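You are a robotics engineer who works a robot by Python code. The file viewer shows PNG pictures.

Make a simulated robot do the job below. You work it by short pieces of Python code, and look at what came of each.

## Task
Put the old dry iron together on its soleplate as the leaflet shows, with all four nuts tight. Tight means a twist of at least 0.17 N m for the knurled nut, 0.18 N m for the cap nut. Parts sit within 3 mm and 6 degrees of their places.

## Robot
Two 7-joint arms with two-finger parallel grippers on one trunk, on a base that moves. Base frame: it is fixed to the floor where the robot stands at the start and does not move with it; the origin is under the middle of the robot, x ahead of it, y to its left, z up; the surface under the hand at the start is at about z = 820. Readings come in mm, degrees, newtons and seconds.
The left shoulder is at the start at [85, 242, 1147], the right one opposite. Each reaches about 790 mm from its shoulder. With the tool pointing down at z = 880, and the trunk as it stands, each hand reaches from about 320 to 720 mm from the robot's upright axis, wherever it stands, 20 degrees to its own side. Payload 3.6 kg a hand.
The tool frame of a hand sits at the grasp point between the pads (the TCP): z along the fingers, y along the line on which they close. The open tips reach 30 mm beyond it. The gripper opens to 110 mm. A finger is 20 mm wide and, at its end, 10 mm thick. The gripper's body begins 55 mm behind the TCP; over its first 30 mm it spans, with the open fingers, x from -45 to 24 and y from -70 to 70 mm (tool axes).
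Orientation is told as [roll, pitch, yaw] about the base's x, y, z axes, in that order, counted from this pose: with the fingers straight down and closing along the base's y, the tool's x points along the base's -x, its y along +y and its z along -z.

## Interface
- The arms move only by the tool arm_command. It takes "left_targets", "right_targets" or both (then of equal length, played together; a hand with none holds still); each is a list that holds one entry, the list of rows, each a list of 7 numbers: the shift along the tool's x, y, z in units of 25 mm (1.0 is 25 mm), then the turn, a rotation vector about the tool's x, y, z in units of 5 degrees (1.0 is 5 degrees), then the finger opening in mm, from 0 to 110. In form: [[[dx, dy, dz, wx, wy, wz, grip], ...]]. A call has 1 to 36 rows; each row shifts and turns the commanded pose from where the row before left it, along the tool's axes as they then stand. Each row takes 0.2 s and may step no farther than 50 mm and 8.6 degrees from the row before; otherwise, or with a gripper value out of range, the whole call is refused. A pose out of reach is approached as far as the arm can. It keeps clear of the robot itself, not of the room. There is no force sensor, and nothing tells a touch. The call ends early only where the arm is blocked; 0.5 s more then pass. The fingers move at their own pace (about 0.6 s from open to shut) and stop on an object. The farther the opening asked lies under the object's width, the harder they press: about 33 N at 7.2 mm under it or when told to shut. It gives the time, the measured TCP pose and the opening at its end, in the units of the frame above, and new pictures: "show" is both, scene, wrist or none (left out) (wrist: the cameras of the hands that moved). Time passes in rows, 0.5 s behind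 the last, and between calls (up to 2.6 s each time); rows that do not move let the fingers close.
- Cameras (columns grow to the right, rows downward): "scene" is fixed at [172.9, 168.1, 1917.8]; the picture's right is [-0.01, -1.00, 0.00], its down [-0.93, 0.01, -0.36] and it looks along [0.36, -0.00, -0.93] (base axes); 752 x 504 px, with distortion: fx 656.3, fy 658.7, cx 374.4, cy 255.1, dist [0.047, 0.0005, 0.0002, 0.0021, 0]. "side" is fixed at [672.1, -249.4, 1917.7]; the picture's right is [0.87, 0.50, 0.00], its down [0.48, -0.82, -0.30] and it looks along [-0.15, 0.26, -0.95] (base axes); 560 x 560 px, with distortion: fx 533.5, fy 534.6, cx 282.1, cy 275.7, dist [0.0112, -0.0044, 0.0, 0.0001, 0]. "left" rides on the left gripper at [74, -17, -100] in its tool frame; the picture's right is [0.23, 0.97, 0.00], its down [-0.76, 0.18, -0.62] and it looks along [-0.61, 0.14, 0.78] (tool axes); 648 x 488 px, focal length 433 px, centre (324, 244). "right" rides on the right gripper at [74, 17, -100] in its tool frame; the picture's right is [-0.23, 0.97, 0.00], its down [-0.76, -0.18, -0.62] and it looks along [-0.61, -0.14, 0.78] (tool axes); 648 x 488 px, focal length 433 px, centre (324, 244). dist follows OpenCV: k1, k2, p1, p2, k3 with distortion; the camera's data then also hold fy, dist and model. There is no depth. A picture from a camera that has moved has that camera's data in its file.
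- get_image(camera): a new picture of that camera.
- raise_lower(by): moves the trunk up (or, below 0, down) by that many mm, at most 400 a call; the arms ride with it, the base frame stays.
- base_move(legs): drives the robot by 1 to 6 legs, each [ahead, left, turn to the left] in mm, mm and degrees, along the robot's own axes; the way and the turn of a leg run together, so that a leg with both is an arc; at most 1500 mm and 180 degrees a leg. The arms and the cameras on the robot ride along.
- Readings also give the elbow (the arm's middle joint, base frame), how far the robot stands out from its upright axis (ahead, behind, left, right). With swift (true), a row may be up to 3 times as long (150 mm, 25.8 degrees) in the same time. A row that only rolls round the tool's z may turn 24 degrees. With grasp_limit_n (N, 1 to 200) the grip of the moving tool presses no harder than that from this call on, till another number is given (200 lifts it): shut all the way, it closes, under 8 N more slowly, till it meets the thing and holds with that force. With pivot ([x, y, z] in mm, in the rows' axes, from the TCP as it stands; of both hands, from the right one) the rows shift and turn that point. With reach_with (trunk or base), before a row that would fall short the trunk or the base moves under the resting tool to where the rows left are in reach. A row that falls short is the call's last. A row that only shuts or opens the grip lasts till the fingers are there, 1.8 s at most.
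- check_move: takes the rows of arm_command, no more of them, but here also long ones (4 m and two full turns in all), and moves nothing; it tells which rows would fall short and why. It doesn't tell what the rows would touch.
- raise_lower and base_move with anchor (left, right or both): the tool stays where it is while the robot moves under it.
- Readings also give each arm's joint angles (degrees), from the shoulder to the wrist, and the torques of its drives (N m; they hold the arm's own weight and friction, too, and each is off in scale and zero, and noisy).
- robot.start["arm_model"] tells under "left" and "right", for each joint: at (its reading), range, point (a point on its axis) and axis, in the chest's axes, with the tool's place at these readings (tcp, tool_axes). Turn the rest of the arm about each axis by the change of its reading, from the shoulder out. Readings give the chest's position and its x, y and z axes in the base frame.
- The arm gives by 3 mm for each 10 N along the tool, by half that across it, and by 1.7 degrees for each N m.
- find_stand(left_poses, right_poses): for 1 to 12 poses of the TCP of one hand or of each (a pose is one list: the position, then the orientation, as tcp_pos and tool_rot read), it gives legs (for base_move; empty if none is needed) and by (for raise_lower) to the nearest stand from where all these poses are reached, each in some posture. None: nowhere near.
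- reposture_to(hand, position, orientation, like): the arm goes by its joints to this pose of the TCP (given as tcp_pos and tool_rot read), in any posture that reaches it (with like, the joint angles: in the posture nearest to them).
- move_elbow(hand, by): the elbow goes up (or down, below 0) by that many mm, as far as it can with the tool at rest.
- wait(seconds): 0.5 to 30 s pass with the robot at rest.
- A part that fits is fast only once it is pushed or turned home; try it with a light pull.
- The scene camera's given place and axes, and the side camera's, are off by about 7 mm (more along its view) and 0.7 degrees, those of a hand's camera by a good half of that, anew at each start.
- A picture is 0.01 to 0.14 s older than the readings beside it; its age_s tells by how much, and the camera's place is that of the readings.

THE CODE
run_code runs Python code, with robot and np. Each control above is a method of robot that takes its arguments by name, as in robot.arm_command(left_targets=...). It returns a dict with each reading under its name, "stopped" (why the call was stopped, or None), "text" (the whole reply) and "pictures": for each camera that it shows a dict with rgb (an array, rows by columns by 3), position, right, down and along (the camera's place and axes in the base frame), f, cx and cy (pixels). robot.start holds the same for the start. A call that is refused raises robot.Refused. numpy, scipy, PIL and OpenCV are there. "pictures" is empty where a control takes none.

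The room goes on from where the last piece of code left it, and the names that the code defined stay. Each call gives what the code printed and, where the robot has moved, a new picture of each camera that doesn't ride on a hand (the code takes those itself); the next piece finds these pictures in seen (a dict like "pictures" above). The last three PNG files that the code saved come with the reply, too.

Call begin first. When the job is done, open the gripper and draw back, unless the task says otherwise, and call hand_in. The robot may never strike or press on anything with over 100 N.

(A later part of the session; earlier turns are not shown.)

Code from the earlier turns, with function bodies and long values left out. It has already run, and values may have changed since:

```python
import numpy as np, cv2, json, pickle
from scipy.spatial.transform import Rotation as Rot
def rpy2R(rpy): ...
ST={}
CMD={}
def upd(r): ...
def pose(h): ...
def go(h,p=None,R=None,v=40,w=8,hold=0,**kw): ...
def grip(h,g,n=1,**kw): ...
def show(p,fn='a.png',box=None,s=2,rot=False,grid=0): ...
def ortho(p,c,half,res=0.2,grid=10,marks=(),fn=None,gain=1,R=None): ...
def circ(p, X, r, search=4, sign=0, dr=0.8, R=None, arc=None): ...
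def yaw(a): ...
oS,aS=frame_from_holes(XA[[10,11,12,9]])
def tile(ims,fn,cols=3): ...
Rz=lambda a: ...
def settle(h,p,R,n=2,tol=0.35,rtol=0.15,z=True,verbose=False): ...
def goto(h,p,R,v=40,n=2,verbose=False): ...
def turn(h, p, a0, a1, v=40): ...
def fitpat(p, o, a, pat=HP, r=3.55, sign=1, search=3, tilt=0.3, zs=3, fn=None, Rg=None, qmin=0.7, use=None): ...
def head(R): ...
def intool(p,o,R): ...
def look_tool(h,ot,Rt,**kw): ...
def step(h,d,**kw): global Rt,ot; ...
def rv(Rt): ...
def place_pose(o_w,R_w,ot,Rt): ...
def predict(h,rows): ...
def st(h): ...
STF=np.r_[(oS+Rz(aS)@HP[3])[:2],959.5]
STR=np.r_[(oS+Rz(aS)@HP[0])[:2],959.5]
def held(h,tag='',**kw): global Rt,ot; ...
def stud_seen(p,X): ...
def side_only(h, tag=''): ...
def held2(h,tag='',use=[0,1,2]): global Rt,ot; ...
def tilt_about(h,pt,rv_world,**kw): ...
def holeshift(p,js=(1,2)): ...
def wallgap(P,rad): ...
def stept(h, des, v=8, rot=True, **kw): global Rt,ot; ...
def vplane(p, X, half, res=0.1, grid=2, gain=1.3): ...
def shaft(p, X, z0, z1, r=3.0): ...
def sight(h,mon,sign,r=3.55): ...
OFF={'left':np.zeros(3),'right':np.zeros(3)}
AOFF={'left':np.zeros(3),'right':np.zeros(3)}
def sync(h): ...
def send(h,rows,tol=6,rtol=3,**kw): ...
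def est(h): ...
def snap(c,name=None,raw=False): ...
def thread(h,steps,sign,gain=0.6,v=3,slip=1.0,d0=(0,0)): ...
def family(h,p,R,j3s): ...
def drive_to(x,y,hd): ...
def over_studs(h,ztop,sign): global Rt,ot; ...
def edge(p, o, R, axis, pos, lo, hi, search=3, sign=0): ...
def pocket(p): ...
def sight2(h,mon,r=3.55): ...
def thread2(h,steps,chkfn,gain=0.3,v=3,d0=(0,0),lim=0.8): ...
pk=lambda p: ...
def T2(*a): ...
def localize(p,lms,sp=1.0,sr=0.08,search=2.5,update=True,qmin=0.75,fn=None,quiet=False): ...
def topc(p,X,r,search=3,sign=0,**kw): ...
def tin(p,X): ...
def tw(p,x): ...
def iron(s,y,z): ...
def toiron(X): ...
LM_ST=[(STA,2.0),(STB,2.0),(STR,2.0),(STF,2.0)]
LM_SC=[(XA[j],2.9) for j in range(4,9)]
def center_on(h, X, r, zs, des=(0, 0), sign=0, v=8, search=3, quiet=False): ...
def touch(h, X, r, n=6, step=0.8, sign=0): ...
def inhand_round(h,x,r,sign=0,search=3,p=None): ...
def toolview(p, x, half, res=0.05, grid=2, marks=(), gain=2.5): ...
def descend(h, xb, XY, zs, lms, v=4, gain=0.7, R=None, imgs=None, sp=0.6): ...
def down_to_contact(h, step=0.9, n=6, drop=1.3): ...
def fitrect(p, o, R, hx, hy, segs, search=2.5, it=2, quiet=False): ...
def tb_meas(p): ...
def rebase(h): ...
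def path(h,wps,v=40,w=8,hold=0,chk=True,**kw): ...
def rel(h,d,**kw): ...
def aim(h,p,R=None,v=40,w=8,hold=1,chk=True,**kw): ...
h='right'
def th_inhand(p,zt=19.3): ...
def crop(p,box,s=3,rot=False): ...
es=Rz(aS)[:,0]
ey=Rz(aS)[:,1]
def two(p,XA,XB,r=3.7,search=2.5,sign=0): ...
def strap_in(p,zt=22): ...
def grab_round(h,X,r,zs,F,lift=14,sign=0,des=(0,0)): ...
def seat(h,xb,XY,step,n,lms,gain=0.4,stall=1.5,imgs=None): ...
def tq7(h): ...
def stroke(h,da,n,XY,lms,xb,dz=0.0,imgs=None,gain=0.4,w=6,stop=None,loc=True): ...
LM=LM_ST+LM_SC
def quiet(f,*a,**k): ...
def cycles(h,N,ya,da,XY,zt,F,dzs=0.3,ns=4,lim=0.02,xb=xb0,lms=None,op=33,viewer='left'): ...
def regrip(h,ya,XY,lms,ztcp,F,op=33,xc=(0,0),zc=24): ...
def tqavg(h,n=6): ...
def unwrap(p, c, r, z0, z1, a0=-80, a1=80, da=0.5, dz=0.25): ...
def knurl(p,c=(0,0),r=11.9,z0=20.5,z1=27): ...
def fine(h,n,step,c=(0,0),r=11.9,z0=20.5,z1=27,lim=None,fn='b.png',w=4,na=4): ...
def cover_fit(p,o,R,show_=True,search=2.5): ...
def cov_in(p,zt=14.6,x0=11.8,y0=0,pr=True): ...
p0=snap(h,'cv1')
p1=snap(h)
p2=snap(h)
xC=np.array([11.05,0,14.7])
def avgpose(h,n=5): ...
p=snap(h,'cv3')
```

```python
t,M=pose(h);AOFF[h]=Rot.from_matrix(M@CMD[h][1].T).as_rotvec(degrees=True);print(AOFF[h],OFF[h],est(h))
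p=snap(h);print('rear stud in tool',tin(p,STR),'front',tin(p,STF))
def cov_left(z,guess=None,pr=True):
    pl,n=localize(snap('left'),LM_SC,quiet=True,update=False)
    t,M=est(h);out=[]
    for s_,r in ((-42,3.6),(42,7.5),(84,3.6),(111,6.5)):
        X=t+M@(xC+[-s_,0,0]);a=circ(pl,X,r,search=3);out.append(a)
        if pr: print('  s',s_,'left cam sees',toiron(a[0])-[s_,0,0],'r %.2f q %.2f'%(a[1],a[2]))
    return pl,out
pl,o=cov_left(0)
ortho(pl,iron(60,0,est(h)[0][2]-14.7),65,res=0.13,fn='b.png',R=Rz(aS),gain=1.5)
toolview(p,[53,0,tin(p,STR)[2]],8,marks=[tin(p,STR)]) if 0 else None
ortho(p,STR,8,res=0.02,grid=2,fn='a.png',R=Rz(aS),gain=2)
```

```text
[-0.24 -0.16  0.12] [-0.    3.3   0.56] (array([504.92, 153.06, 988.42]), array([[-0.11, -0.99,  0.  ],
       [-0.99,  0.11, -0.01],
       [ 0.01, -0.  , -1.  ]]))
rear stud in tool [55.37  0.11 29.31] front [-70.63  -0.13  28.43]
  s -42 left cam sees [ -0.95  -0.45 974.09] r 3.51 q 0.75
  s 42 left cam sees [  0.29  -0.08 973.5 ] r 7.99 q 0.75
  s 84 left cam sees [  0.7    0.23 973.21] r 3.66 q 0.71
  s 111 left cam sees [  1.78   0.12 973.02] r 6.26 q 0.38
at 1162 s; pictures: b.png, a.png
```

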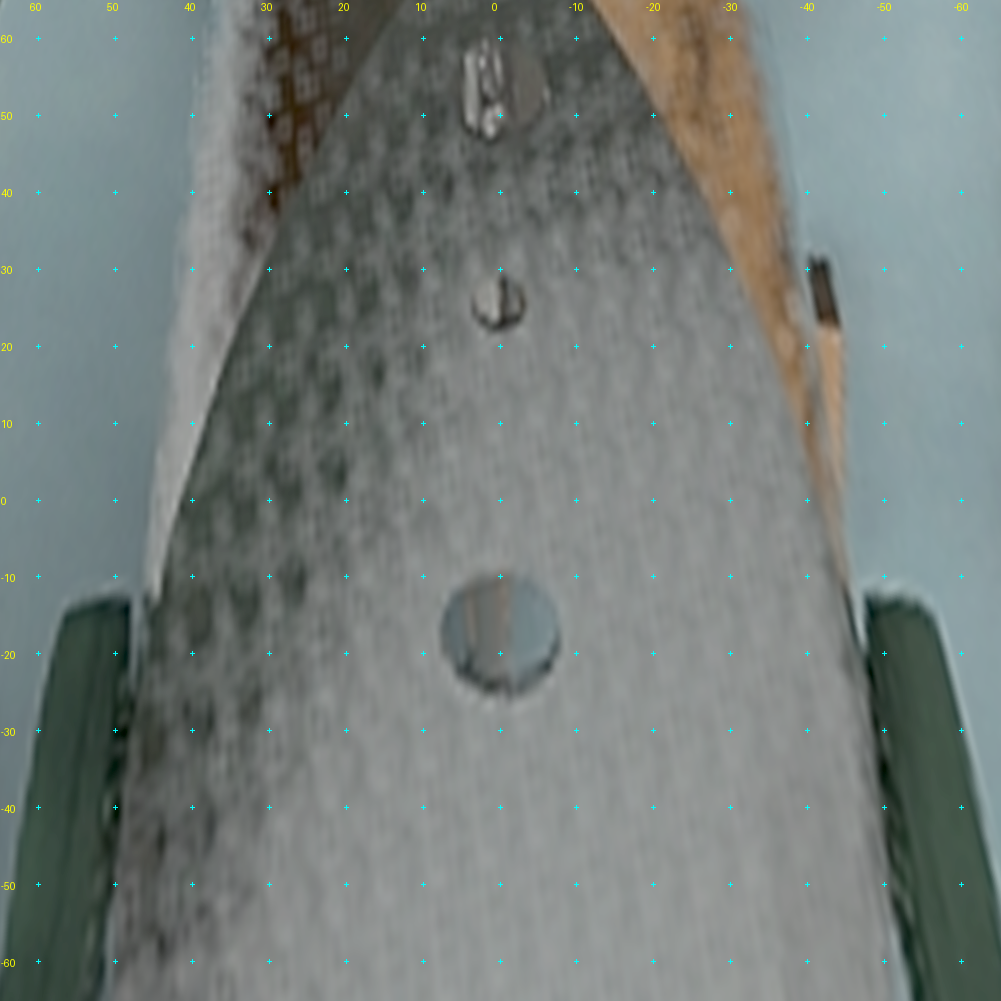

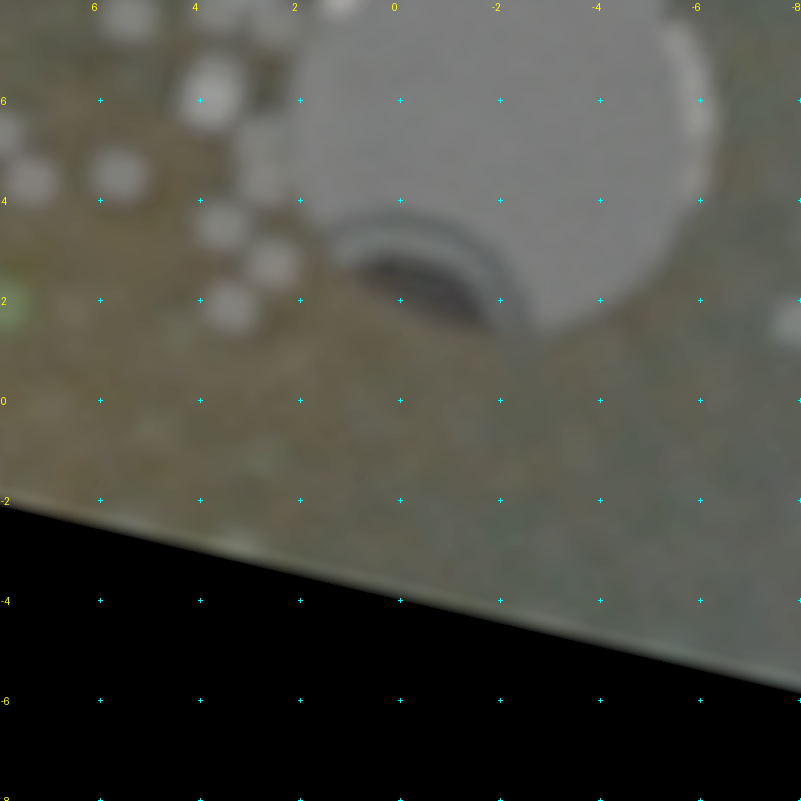

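```python
go(h,CMD[h][0]-1.5*es+[0,0,-9],Rz(-0.15)@CMD[h][1],v=4,hold=2,chk=False)
def cov_look(fn='a.png'):
    p=snap(h);a,b=cov_in(p,x0=11)
    zt=tin(p,STR)[2];tip=inhand_round(h,[a[0][0],a[0][1],zt],2.0,p=p,search=1.5)
    print('  tip in tool',tip,'predicted',tin(p,STR),'cover top z %.1f'%tw(p,xC)[2],'tq',ST[h+'_joint torques'][:4])
    pl,o=cov_left(0)
    return p,pl
p,pl=cov_look()
tile([crop(p,(265,5,335,75),10),crop(pl,(235,195,305,265),10,True)],'a.png',2)
```

```text
R (array([53.06, -0.16, 14.6 ]), np.float64(3.66), np.float64(0.81)) D (array([-30.79,   0.08,  14.6 ]), np.float64(7.91), np.float64(0.71)) len 83.85 yaw -0.17
  tip in tool (array([52.33,  0.12, 20.57]), np.float64(2.56), np.float64(0.58)) predicted [53.06  0.13 20.57] cover top z 965.1 tq [16.49, -0.03, 6.82, 1.08]
  s -42 left cam sees [ -1.73  -0.5  965.37] r 3.51 q 0.88
  s 42 left cam sees [ -1.11  -0.25 964.78] r 7.88 q 0.79
  s 84 left cam sees [ -0.68   0.05 964.49] r 3.74 q 0.58
  s 111 left cam sees [ -0.68   0.07 964.3 ] r 6.46 q 0.46
at 1163 s; pictures: scene, side, a.png
```

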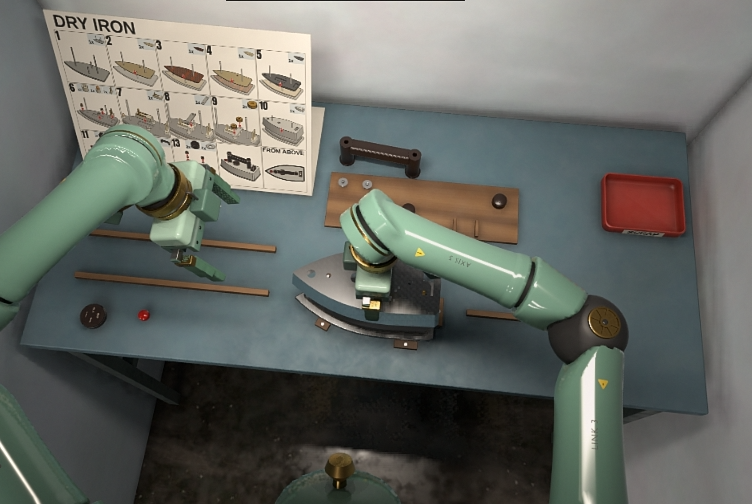

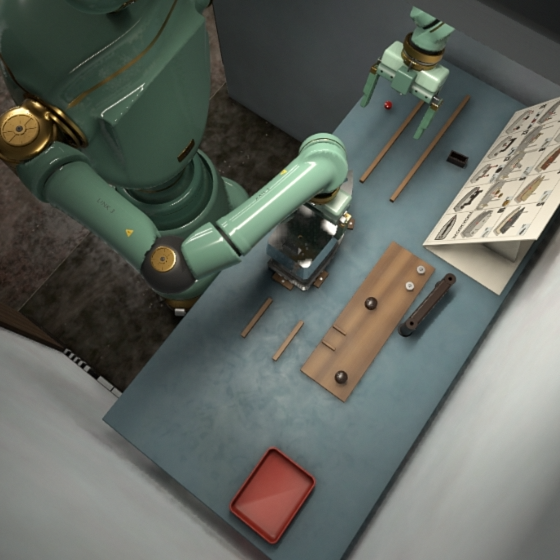

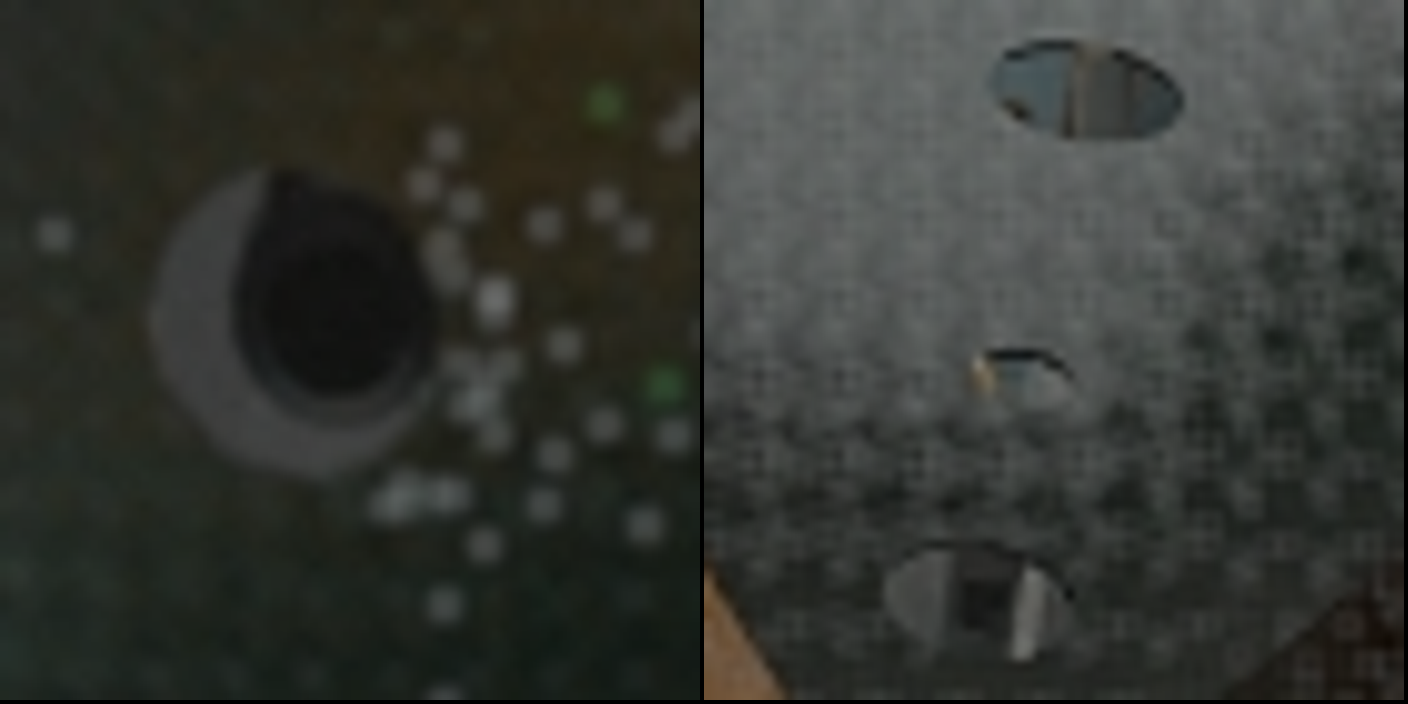

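```python
go(h,CMD[h][0]+0.5*es+0.2*ey+[0,0,-2],v=3,hold=1,chk=False)
ims=[];iml=[]
for k in range(4):
    p=snap(h);a,b=cov_in(p,x0=11);print('  top z %.1f'%tw(p,xC)[2],'cmd-read %.1f'%(CMD[h][0][2]-pose(h)[0][2]),ST[h+'_joint torques'][:4])
    ims.append(crop(p,(265,5,335,75),6));iml.append(crop(snap('left'),(235,195,305,265),6,True))
    if abs(b[0][0]+30.8)>1.0 or k==3: break
    go(h,CMD[h][0]+[0,0,-2.3],v=3,hold=1,chk=False)
tile(ims+iml,'a.png',len(ims))
```

```text
R (array([53.11, -0.17, 14.6 ]), np.float64(3.62), np.float64(0.75)) D (array([-30.8 ,   0.06,  14.6 ]), np.float64(7.93), np.float64(0.71)) len 83.91 yaw -0.16
  top z 963.0 cmd-read -0.6 [15.64, 0.03, 6.64, 0.52]
  R (array([53.15, -0.15, 14.6 ]), np.float64(3.6), np.float64(0.73)) D (array([-30.81,   0.05,  14.6 ]), np.float64(7.92), np.float64(0.83)) len 83.96 yaw -0.14
  top z 960.4 cmd-read 0.5 [15.71, 0.89, 6.85, 1.13]
  R (array([53.21, -0.07, 14.6 ]), np.float64(3.66), np.float64(0.62)) D (array([-30.8 ,   0.08,  14.6 ]), np.float64(7.94), np.float64(0.75)) len 84.00 yaw -0.10
  top z 958.2 cmd-read -0.9 [15.72, 0.68, 6.64, 1.06]
  R (array([51.99, -0.29, 14.6 ]), np.float64(3.17), np.float64(0.9)) D (array([-30.79,   0.03,  14.6 ]), np.float64(7.92), np.float64(0.79)) len 82.78 yaw -0.22
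  top z 955.9 cmd-read -0.5 [15.44, 0.11, 7.05, 1.61]
at 1165 s; pictures: scene, side, a.png
```

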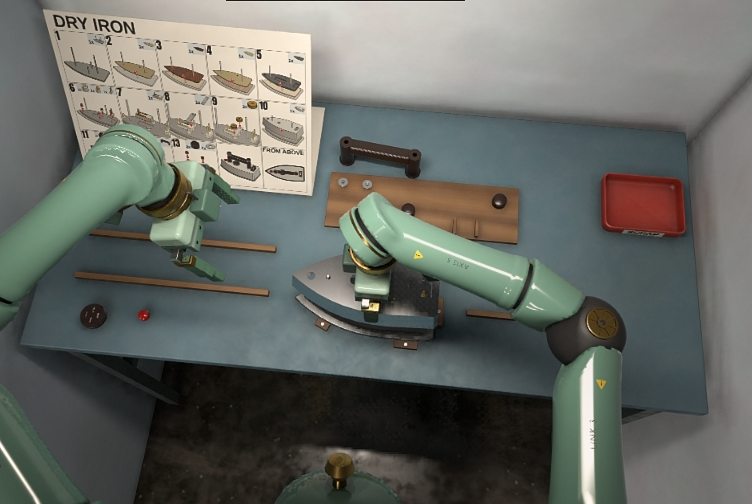

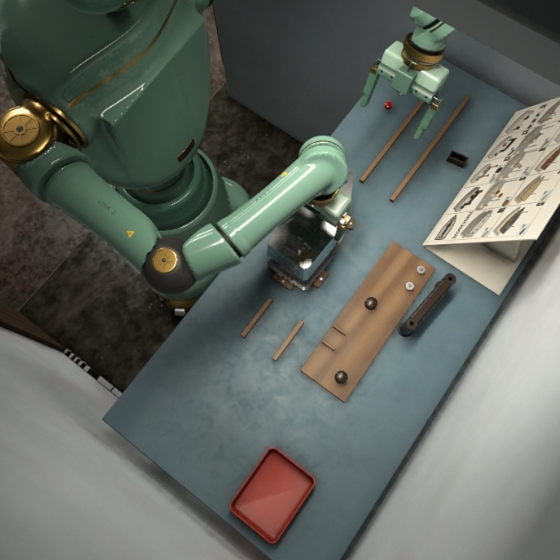

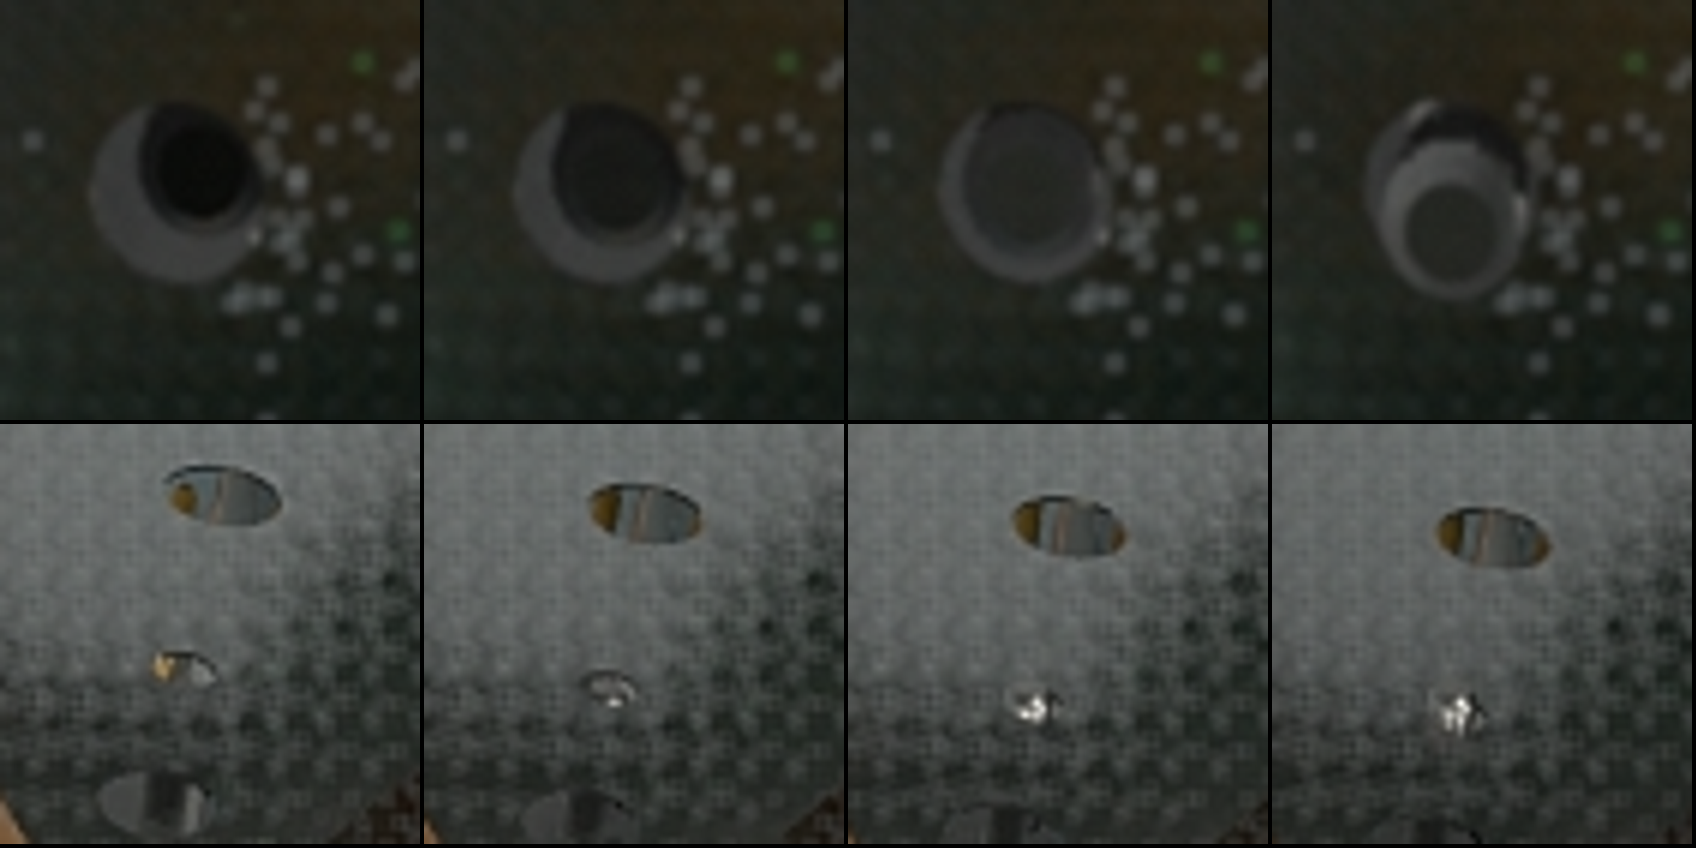

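```python
def cov_down(zs):
    for z in zs:
        p,n=localize(snap(h),[LM_ST[2]],sp=0.7,quiet=True,search=1.5)
        cur=tw(p,xC+[42,0,0]);d=0.5*(STR[:2]-cur[:2])
        go(h,CMD[h][0]+np.r_[np.clip(d,-0.5,0.5),z-cur[2]],v=5,hold=1,chk=False)
        p,n=localize(snap(h),[LM_ST[2]],sp=0.7,quiet=True,search=1.5);cur=tw(p,xC+[42,0,0])
        b=inhand_round(h,[-30.9,0,14.6],7.6,p=p,search=2.5)
        print('z %.1f (asked %.1f) n%d'%(cur[2],z,n),'off',toiron(cur)[:2]+[42,0],'D',b,ST[h+'_joint torques'][:4])
        if abs(b[0][0]+30.8)>1.0: print('slip?');break
    return p
p=cov_down([948,938,926,914,904,896])
show(p,'a.png',s=2);show(snap('left'),'b.png',box=(170,0,400,300),s=4,rot=True);st(h)
```

```text
z 947.9 (asked 948.0) n1 off [ 0.08 -0.1 ] D (array([-30.82,   0.05,  14.6 ]), np.float64(7.91), np.float64(0.62)) [15.73, -0.38, 7.0, 1.21]
z 938.0 (asked 938.0) n1 off [-0.03  0.18] D (array([-30.77,   0.18,  14.6 ]), np.float64(7.91), np.float64(0.71)) [16.16, -0.08, 6.99, 1.31]
z 926.3 (asked 926.0) n1 off [0.33 0.3 ] D (array([-30.84,   0.15,  14.6 ]), np.float64(7.92), np.float64(0.75)) [15.95, 0.13, 6.44, 1.51]
 localize: nothing seen
z 914.1 (asked 914.0) n0 off [ 0.26 -0.07] D (array([-30.16,   0.15,  14.6 ]), np.float64(7.46), np.float64(0.67)) [15.56, -0.54, 6.37, 1.13]
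 localize: nothing seen
z 904.0 (asked 904.0) n0 off [ 0.19 -0.38] D (array([-30.2 ,   0.16,  14.6 ]), np.float64(7.42), np.float64(0.69)) [15.39, 0.5, 6.54, 2.02]
 localize: nothing seen
 localize: nothing seen
z 896.0 (asked 896.0) n0 off [-0.3  -0.27] D (array([-30.25,   0.16,  14.6 ]), np.float64(7.39), np.float64(0.81)) [15.79, -0.38, 6.76, 1.37]
right t 1169.9 pos [504.9, 149.5, 910.0] rot [0.1, 0.5, 83.9] open 102.4 cmd [504.66 148.72 909.5 ] J [88, 12, -82, 84, -141, 116, 126] elbowgap 264
at 1170 s; pictures: scene, side, a.png, b.png
```

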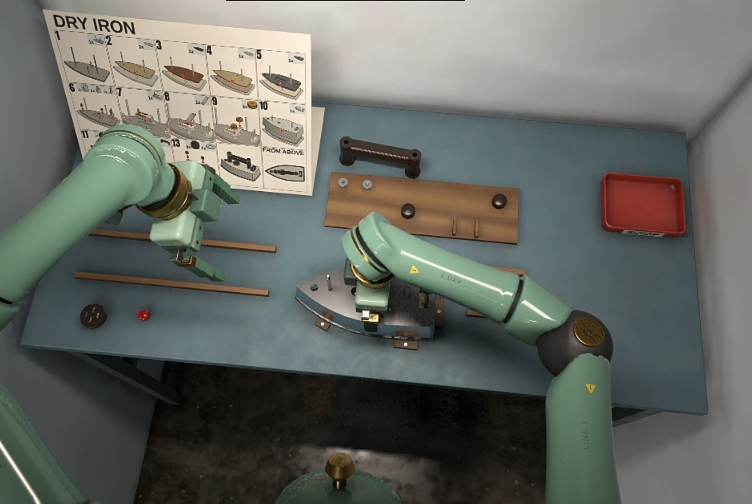

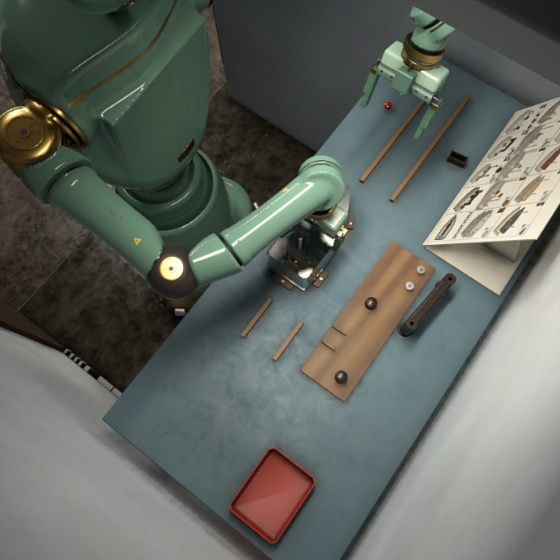

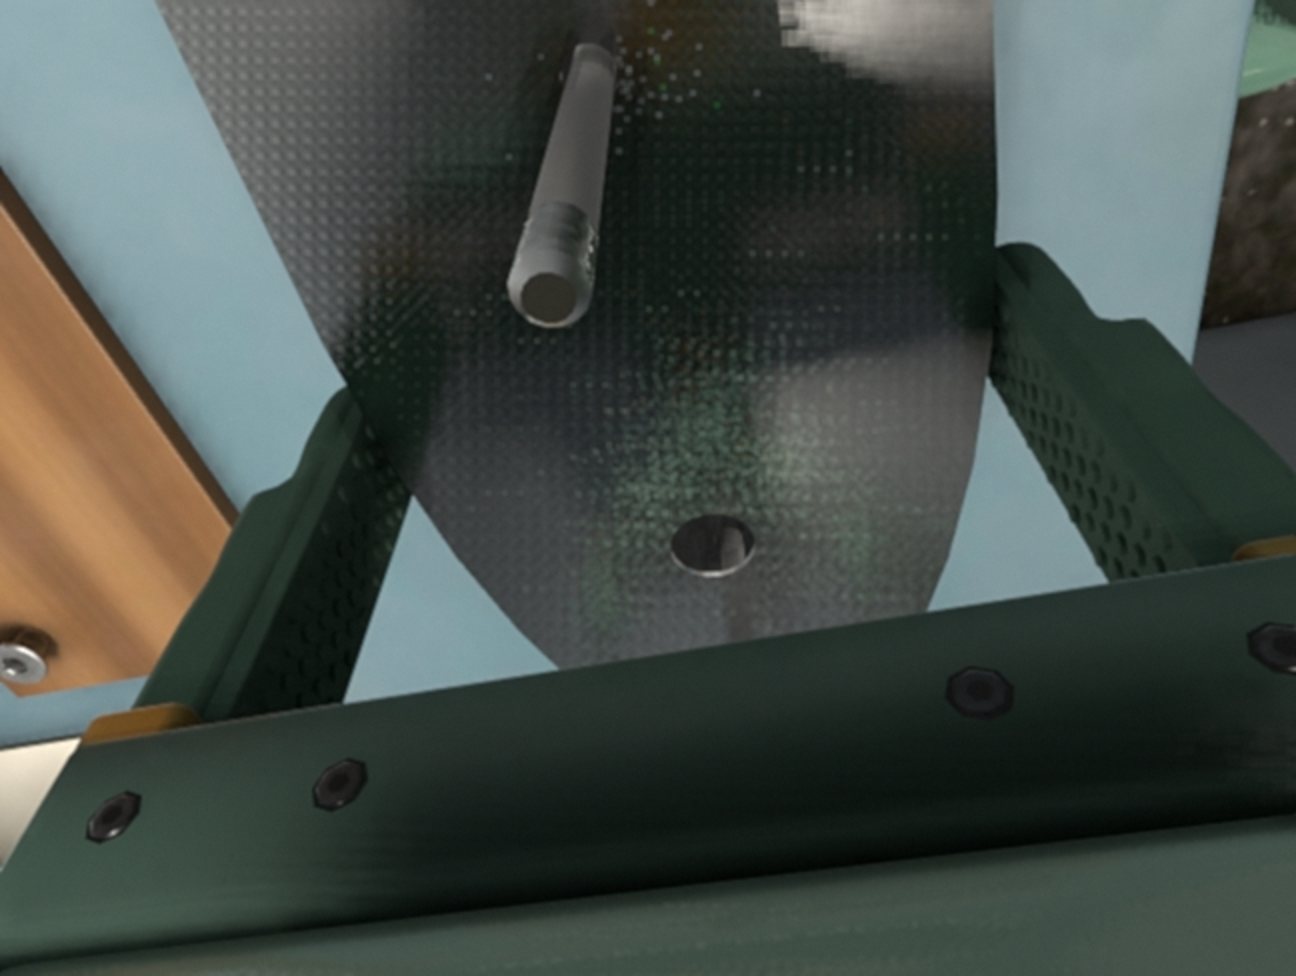

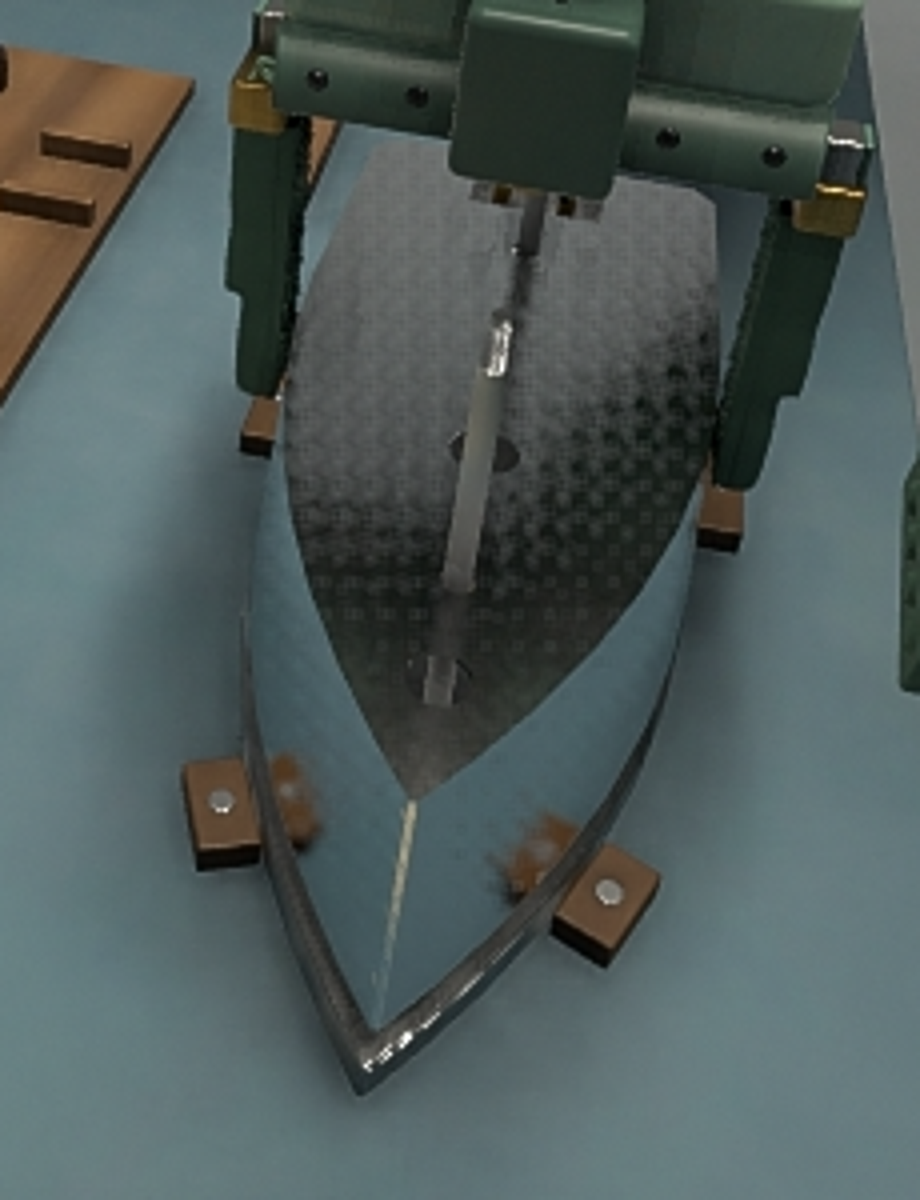

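```python
iml=[];z0=pose(h)[0][2];c0=CMD[h][0][2];base=[]
for k in range(9):
    go(h,CMD[h][0]+[0,0,-1.5],v=3,hold=1,chk=False)
    p=snap(h);b=inhand_round(h,[-30.5,0,14.6],7.5,p=p,search=2.5);tq=ST[h+'_joint torques']
    print('cmd %.1f read %.1f top %.1f'%(CMD[h][0][2],pose(h)[0][2],pose(h)[0][2]-14.7),'D',b[0],tq[:4])
    iml.append(crop(snap('left'),(260,10,340,110),4,True))
    if tq[0]<13.5: break
tile(iml,'b.png',5);st(h)
```

```text
cmd 908.0 read 909.4 top 894.7 D [-30.22   0.14  14.6 ] [15.09, 0.41, 6.99, 1.83]
cmd 906.5 read 907.6 top 892.9 D [-30.16   0.18  14.6 ] [16.06, 0.75, 6.97, 2.1]
cmd 905.0 read 905.7 top 891.0 D [-30.16   0.18  14.6 ] [15.21, 0.39, 6.07, 1.86]
cmd 903.5 read 903.5 top 888.8 D [-30.16   0.19  14.6 ] [16.13, 0.36, 6.73, 1.99]
cmd 902.0 read 901.9 top 887.2 D [-30.23   0.16  14.6 ] [15.44, -0.39, 6.76, 1.96]
cmd 900.5 read 901.4 top 886.7 D [-30.31   0.14  14.6 ] [15.86, 0.14, 6.29, 1.52]
cmd 899.0 read 900.6 top 885.9 D [-30.37   0.15  14.6 ] [15.74, -0.6, 6.55, 1.82]
cmd 897.5 read 898.7 top 884.0 D [-30.48   0.09  14.6 ] [15.24, -0.25, 6.47, 1.62]
cmd 896.0 read 898.7 top 884.0 D [-30.53   0.09  14.6 ] [14.52, -0.45, 5.75, 2.23]
right t 1174.8 pos [505.5, 150.3, 898.7] rot [0.2, 0.2, 83.7] open 102.4 cmd [504.66 148.72 896.  ] J [86, 12, -82, 84, -142, 114, 126] elbowgap 262
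at 1175 s; pictures: scene, side, b.png
```

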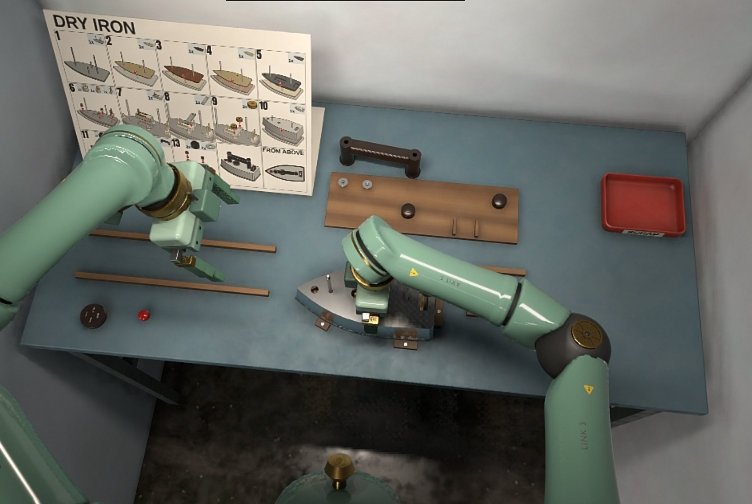

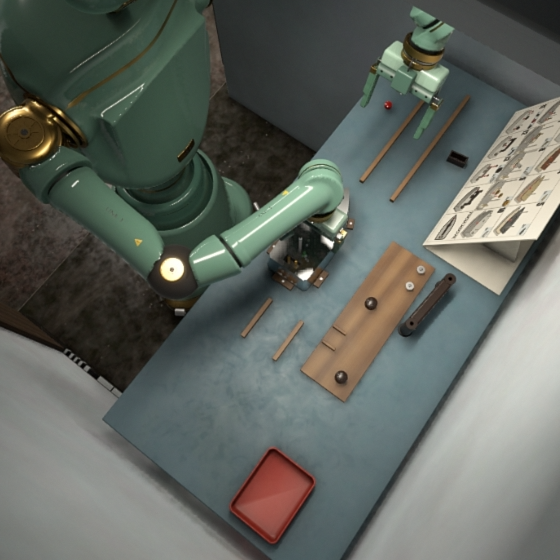

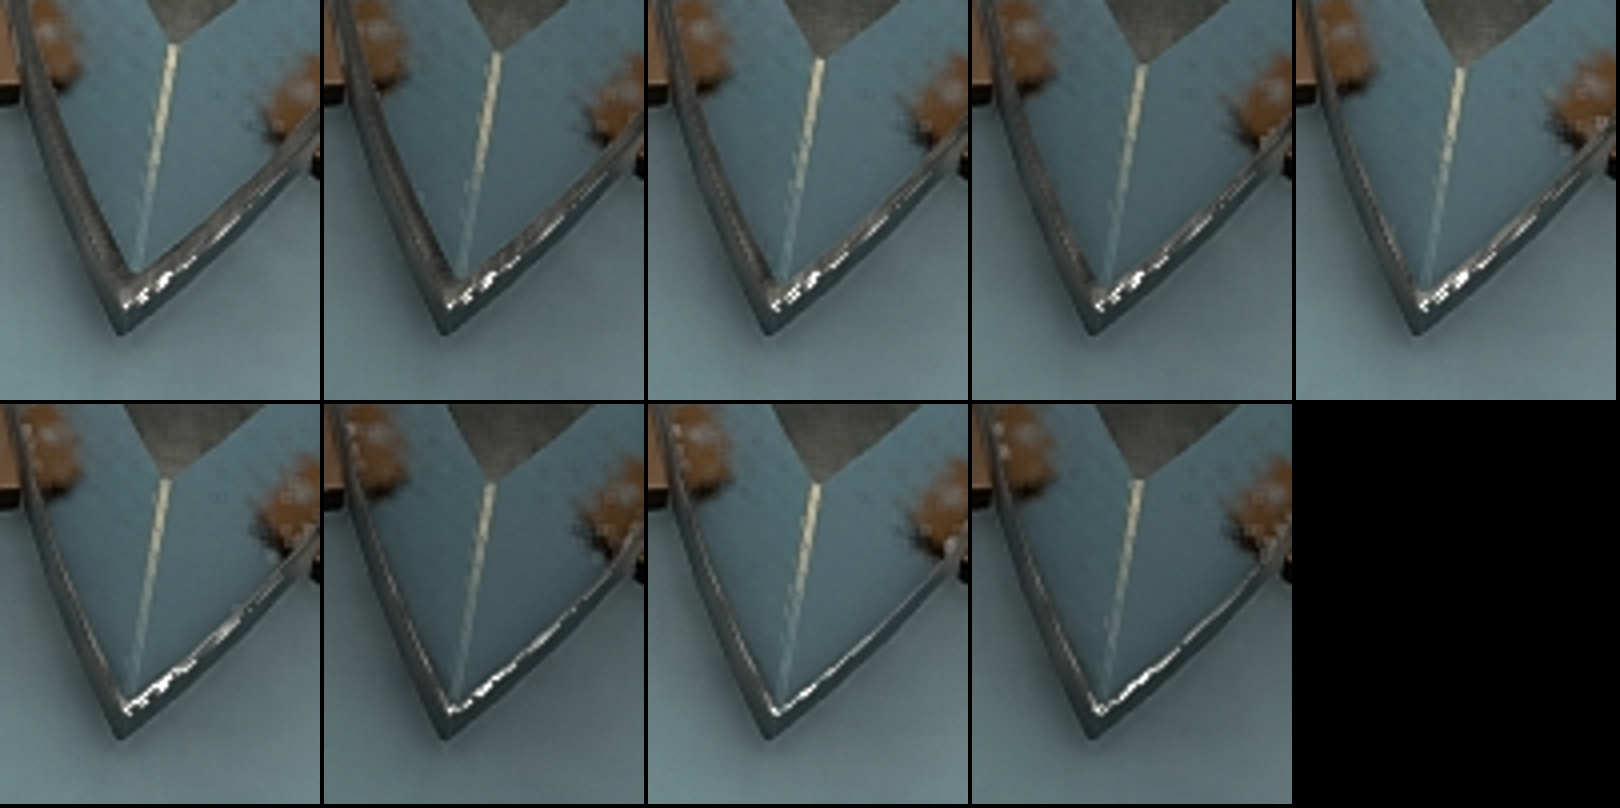

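```python
go(h,CMD[h][0]+[0,0,0.5],v=3,hold=0,chk=False)
grip(h,110,2);rebase(h)
rel(h,[0,0,110],v=15,hold=1,chk=False)
p,n=localize(snap(h,'cvA'),LM);show(p,'a.png',s=2)
W=[p]
aim(h,iron(-45,0,1012),yaw(aS),v=20);p,n=localize(snap(h,'cvB'),LM);W.append(p)
aim(h,iron(85,0,1012),yaw(aS),v=20);p,n=localize(snap(h,'cvC'),LM);W.append(p)
for q in W:
    for z in (883.5,884.5):
        print(z,[ (toiron(a[0])[:2],a[1],a[2]) for a in (topc(q,iron(42,0,z),7.5,search=2),topc(q,iron(111,0,z),6.3,search=2))])
ortho(W[1],iron(-50,0,884),45,res=0.1,grid=5,fn='b.png',R=Rz(aS),gain=1.3)
ortho(W[2],iron(80,0,884),50,res=0.1,grid=5,fn='c.png',R=Rz(aS),gain=1.3)
```

```text
localize n 2 d [-1.33 -2.07  9.51] [ 0.08  0.05 -0.  ] px 1.65
OFF by [  2.47   1.57 -10.9 ] [-0.02  0.11  0.02]
right t 1179.3 pos [501.1, 96.4, 1001.1] rot [0.1, 0.0, 83.8] open 109.9 cmd [ 498.63   94.83 1012.  ] J [98, 21, -80, 92, -135, 124, 120] elbowgap 215
Traceback (most recent call last):
  File "code149", line 6, in <module>
    aim(h,iron(-45,0,1012),yaw(aS),v=20);p,n=localize(snap(h,'cvB'),LM);W.append(p)
    ~~~^^^^^^^^^^^^^^^^^^^^^^^^^^^^^^^^^
  File "code88", line 14, in aim
    return go(h,np.array(p,float)-OFF[h],Rot.from_rotvec(-AOFF[h],degrees=True).as_matrix()@R,v=v,w=w,hold=hold,chk=chk,shift=True,**kw)
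  File "code88", line 10, in path
    return _path(h,wps,v,w,hold,chk,**kw)
Halt
at 1179 s; pictures: scene, side, a.png
```

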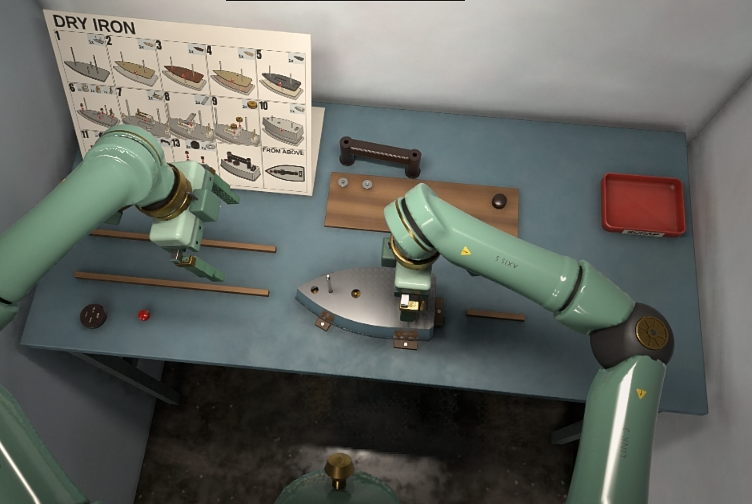

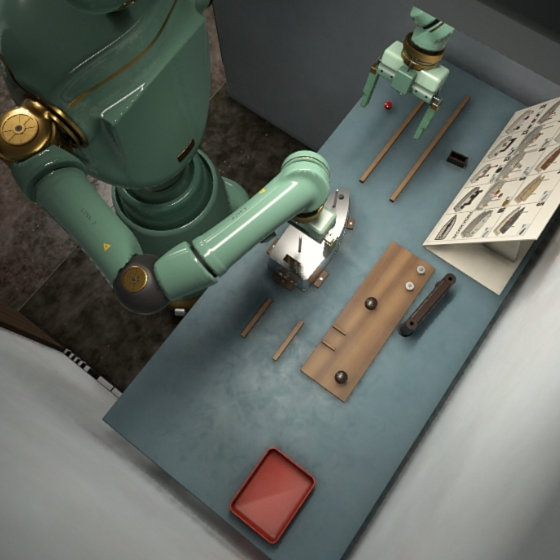

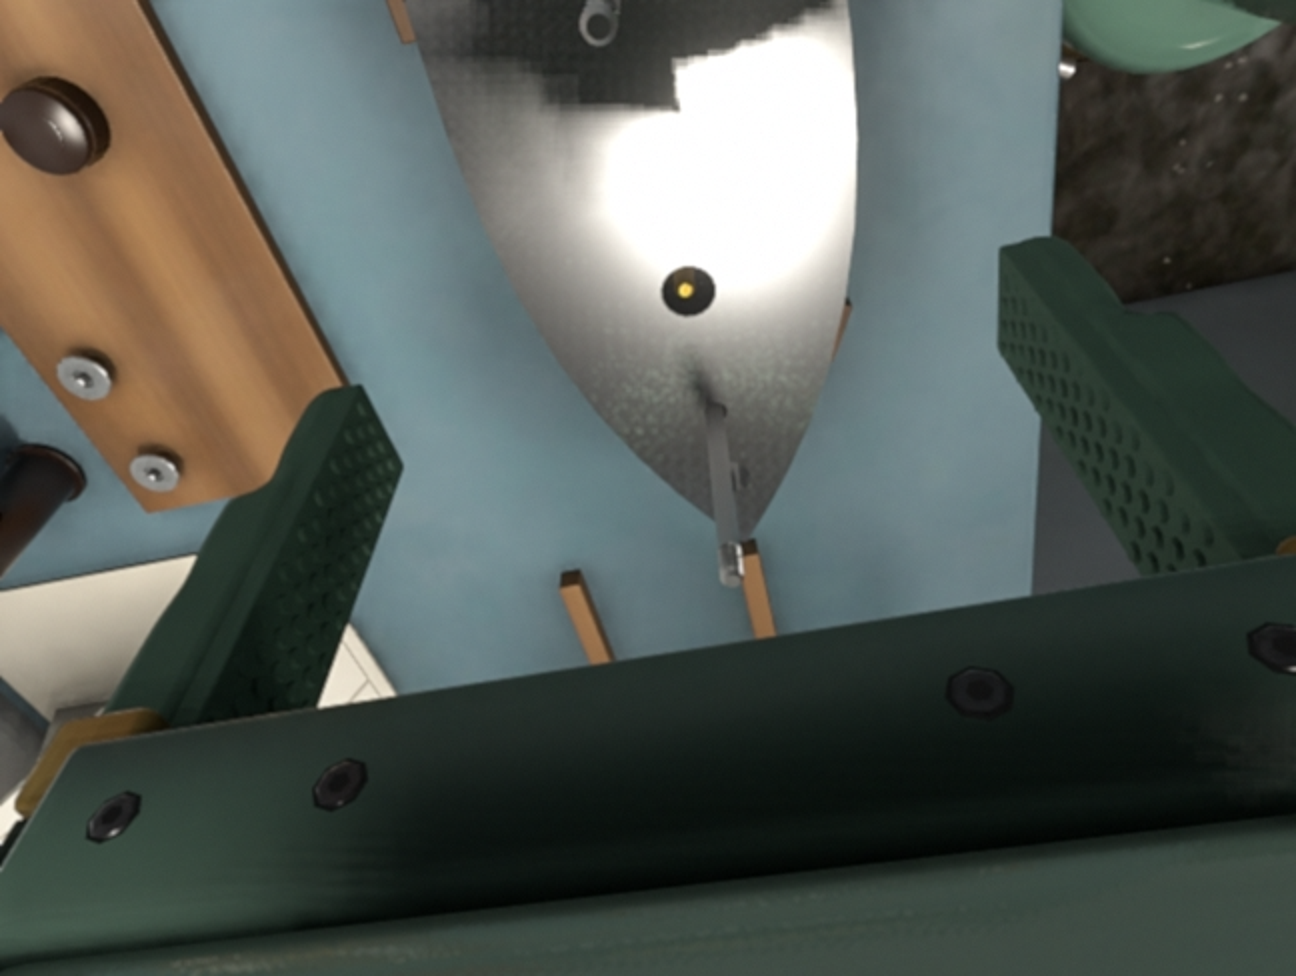

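```python
sync(h);OFF[h]=np.zeros(3);AOFF[h]=np.zeros(3);print(CMD[h][0],est(h)[0])
_loc0=localize
def localize(p,lms,sp=1.0,update=True,dmax=2.8,**kw):
    hh=p.get('cam',None)
    q,n=_loc0(p,lms,sp=sp,update=False,**{**kw,'quiet':True})
    if n and np.linalg.norm(q['tcp'][0]-p['tcp'][0])>dmax:
        print(' localize rejected',q['tcp'][0]-p['tcp'][0]);return p,0
    return _loc0(p,lms,sp=sp,update=update,**kw)
print(LM_ST[2],LM_SC[0],p.keys())
LM2=LM_ST[2:]
W=[]
for s_ in (-45,20,85):
    aim(h,iron(s_,0,1012),yaw(aS),v=20);W.append(snap(h))
for q in W:
    print('tips',[(toiron(a[0])[:2],a[1],a[2]) for a in (topc(q,STR,2.0,search=2),topc(q,STF,2.0,search=2))])
    for z in (883,885):
        print(z,[ (toiron(a[0])[:2],a[1],a[2]) for a in (topc(q,iron(42,0,z),7.5,search=2),topc(q,iron(111,0,z),6.3,search=2))])
ortho(W[0],iron(-50,0,884),45,res=0.1,grid=5,fn='b.png',R=Rz(aS),gain=1.3)
ortho(W[2],iron(80,0,884),50,res=0.1,grid=5,fn='c.png',R=Rz(aS),gain=1.3)
```

```text
[ 501.1   96.4 1001.1] [ 501.1   96.4 1001.1]
(array([498.95,  97.81, 959.5 ]), 2.0) (array([556.02, 230.15, 828.64]), 2.9) dict_keys(['position', 'right', 'down', 'along', 'f', 'cx', 'cy', 'age_s', 'rgb', 'tcp', 'hand', 'open'])
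tips [(array([-41.76,  -0.71]), np.float64(2.0), np.float64(1.0)), (array([84.11,  2.47]), np.float64(2.21), np.float64(0.46))]
883 [(array([43.16, -0.49]), np.float64(7.64), np.float64(0.88)), (array([112.74,  -0.17]), np.float64(6.43), np.float64(0.46))]
885 [(array([41.73, -0.38]), np.float64(7.59), np.float64(0.88)), (array([110.7 ,  -0.04]), np.float64(6.37), np.float64(0.46))]
tips [(array([-39.8 ,  -1.77]), np.float64(2.0), np.float64(0.0)), (array([81.69,  1.2 ]), np.float64(1.41), np.float64(0.62))]
883 [(array([42.69, -0.31]), np.float64(7.63), np.float64(1.0)), (array([112.54,  -0.5 ]), np.float64(6.8), np.float64(0.56))]
885 [(array([41.81, -0.19]), np.float64(7.56), np.float64(1.0)), (array([111.06,  -0.39]), np.float64(6.76), np.float64(0.58))]
tips [(array([-39.8 ,  -1.77]), np.float64(2.0), np.float64(0.0)), (array([84.34, -0.14]), np.float64(1.97), np.float64(0.83))]
883 [(array([42.75,  0.22]), np.float64(7.96), np.float64(0.35)), (array([111.66,   0.47]), np.float64(6.16), np.float64(0.58))]
885 [(array([42.5 ,  0.34]), np.float64(7.85), np.float64(0.31)), (array([110.78,   0.58]), np.float64(6.1), np.float64(0.6))]
at 1183 s; pictures: scene, side, b.png, c.png
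```

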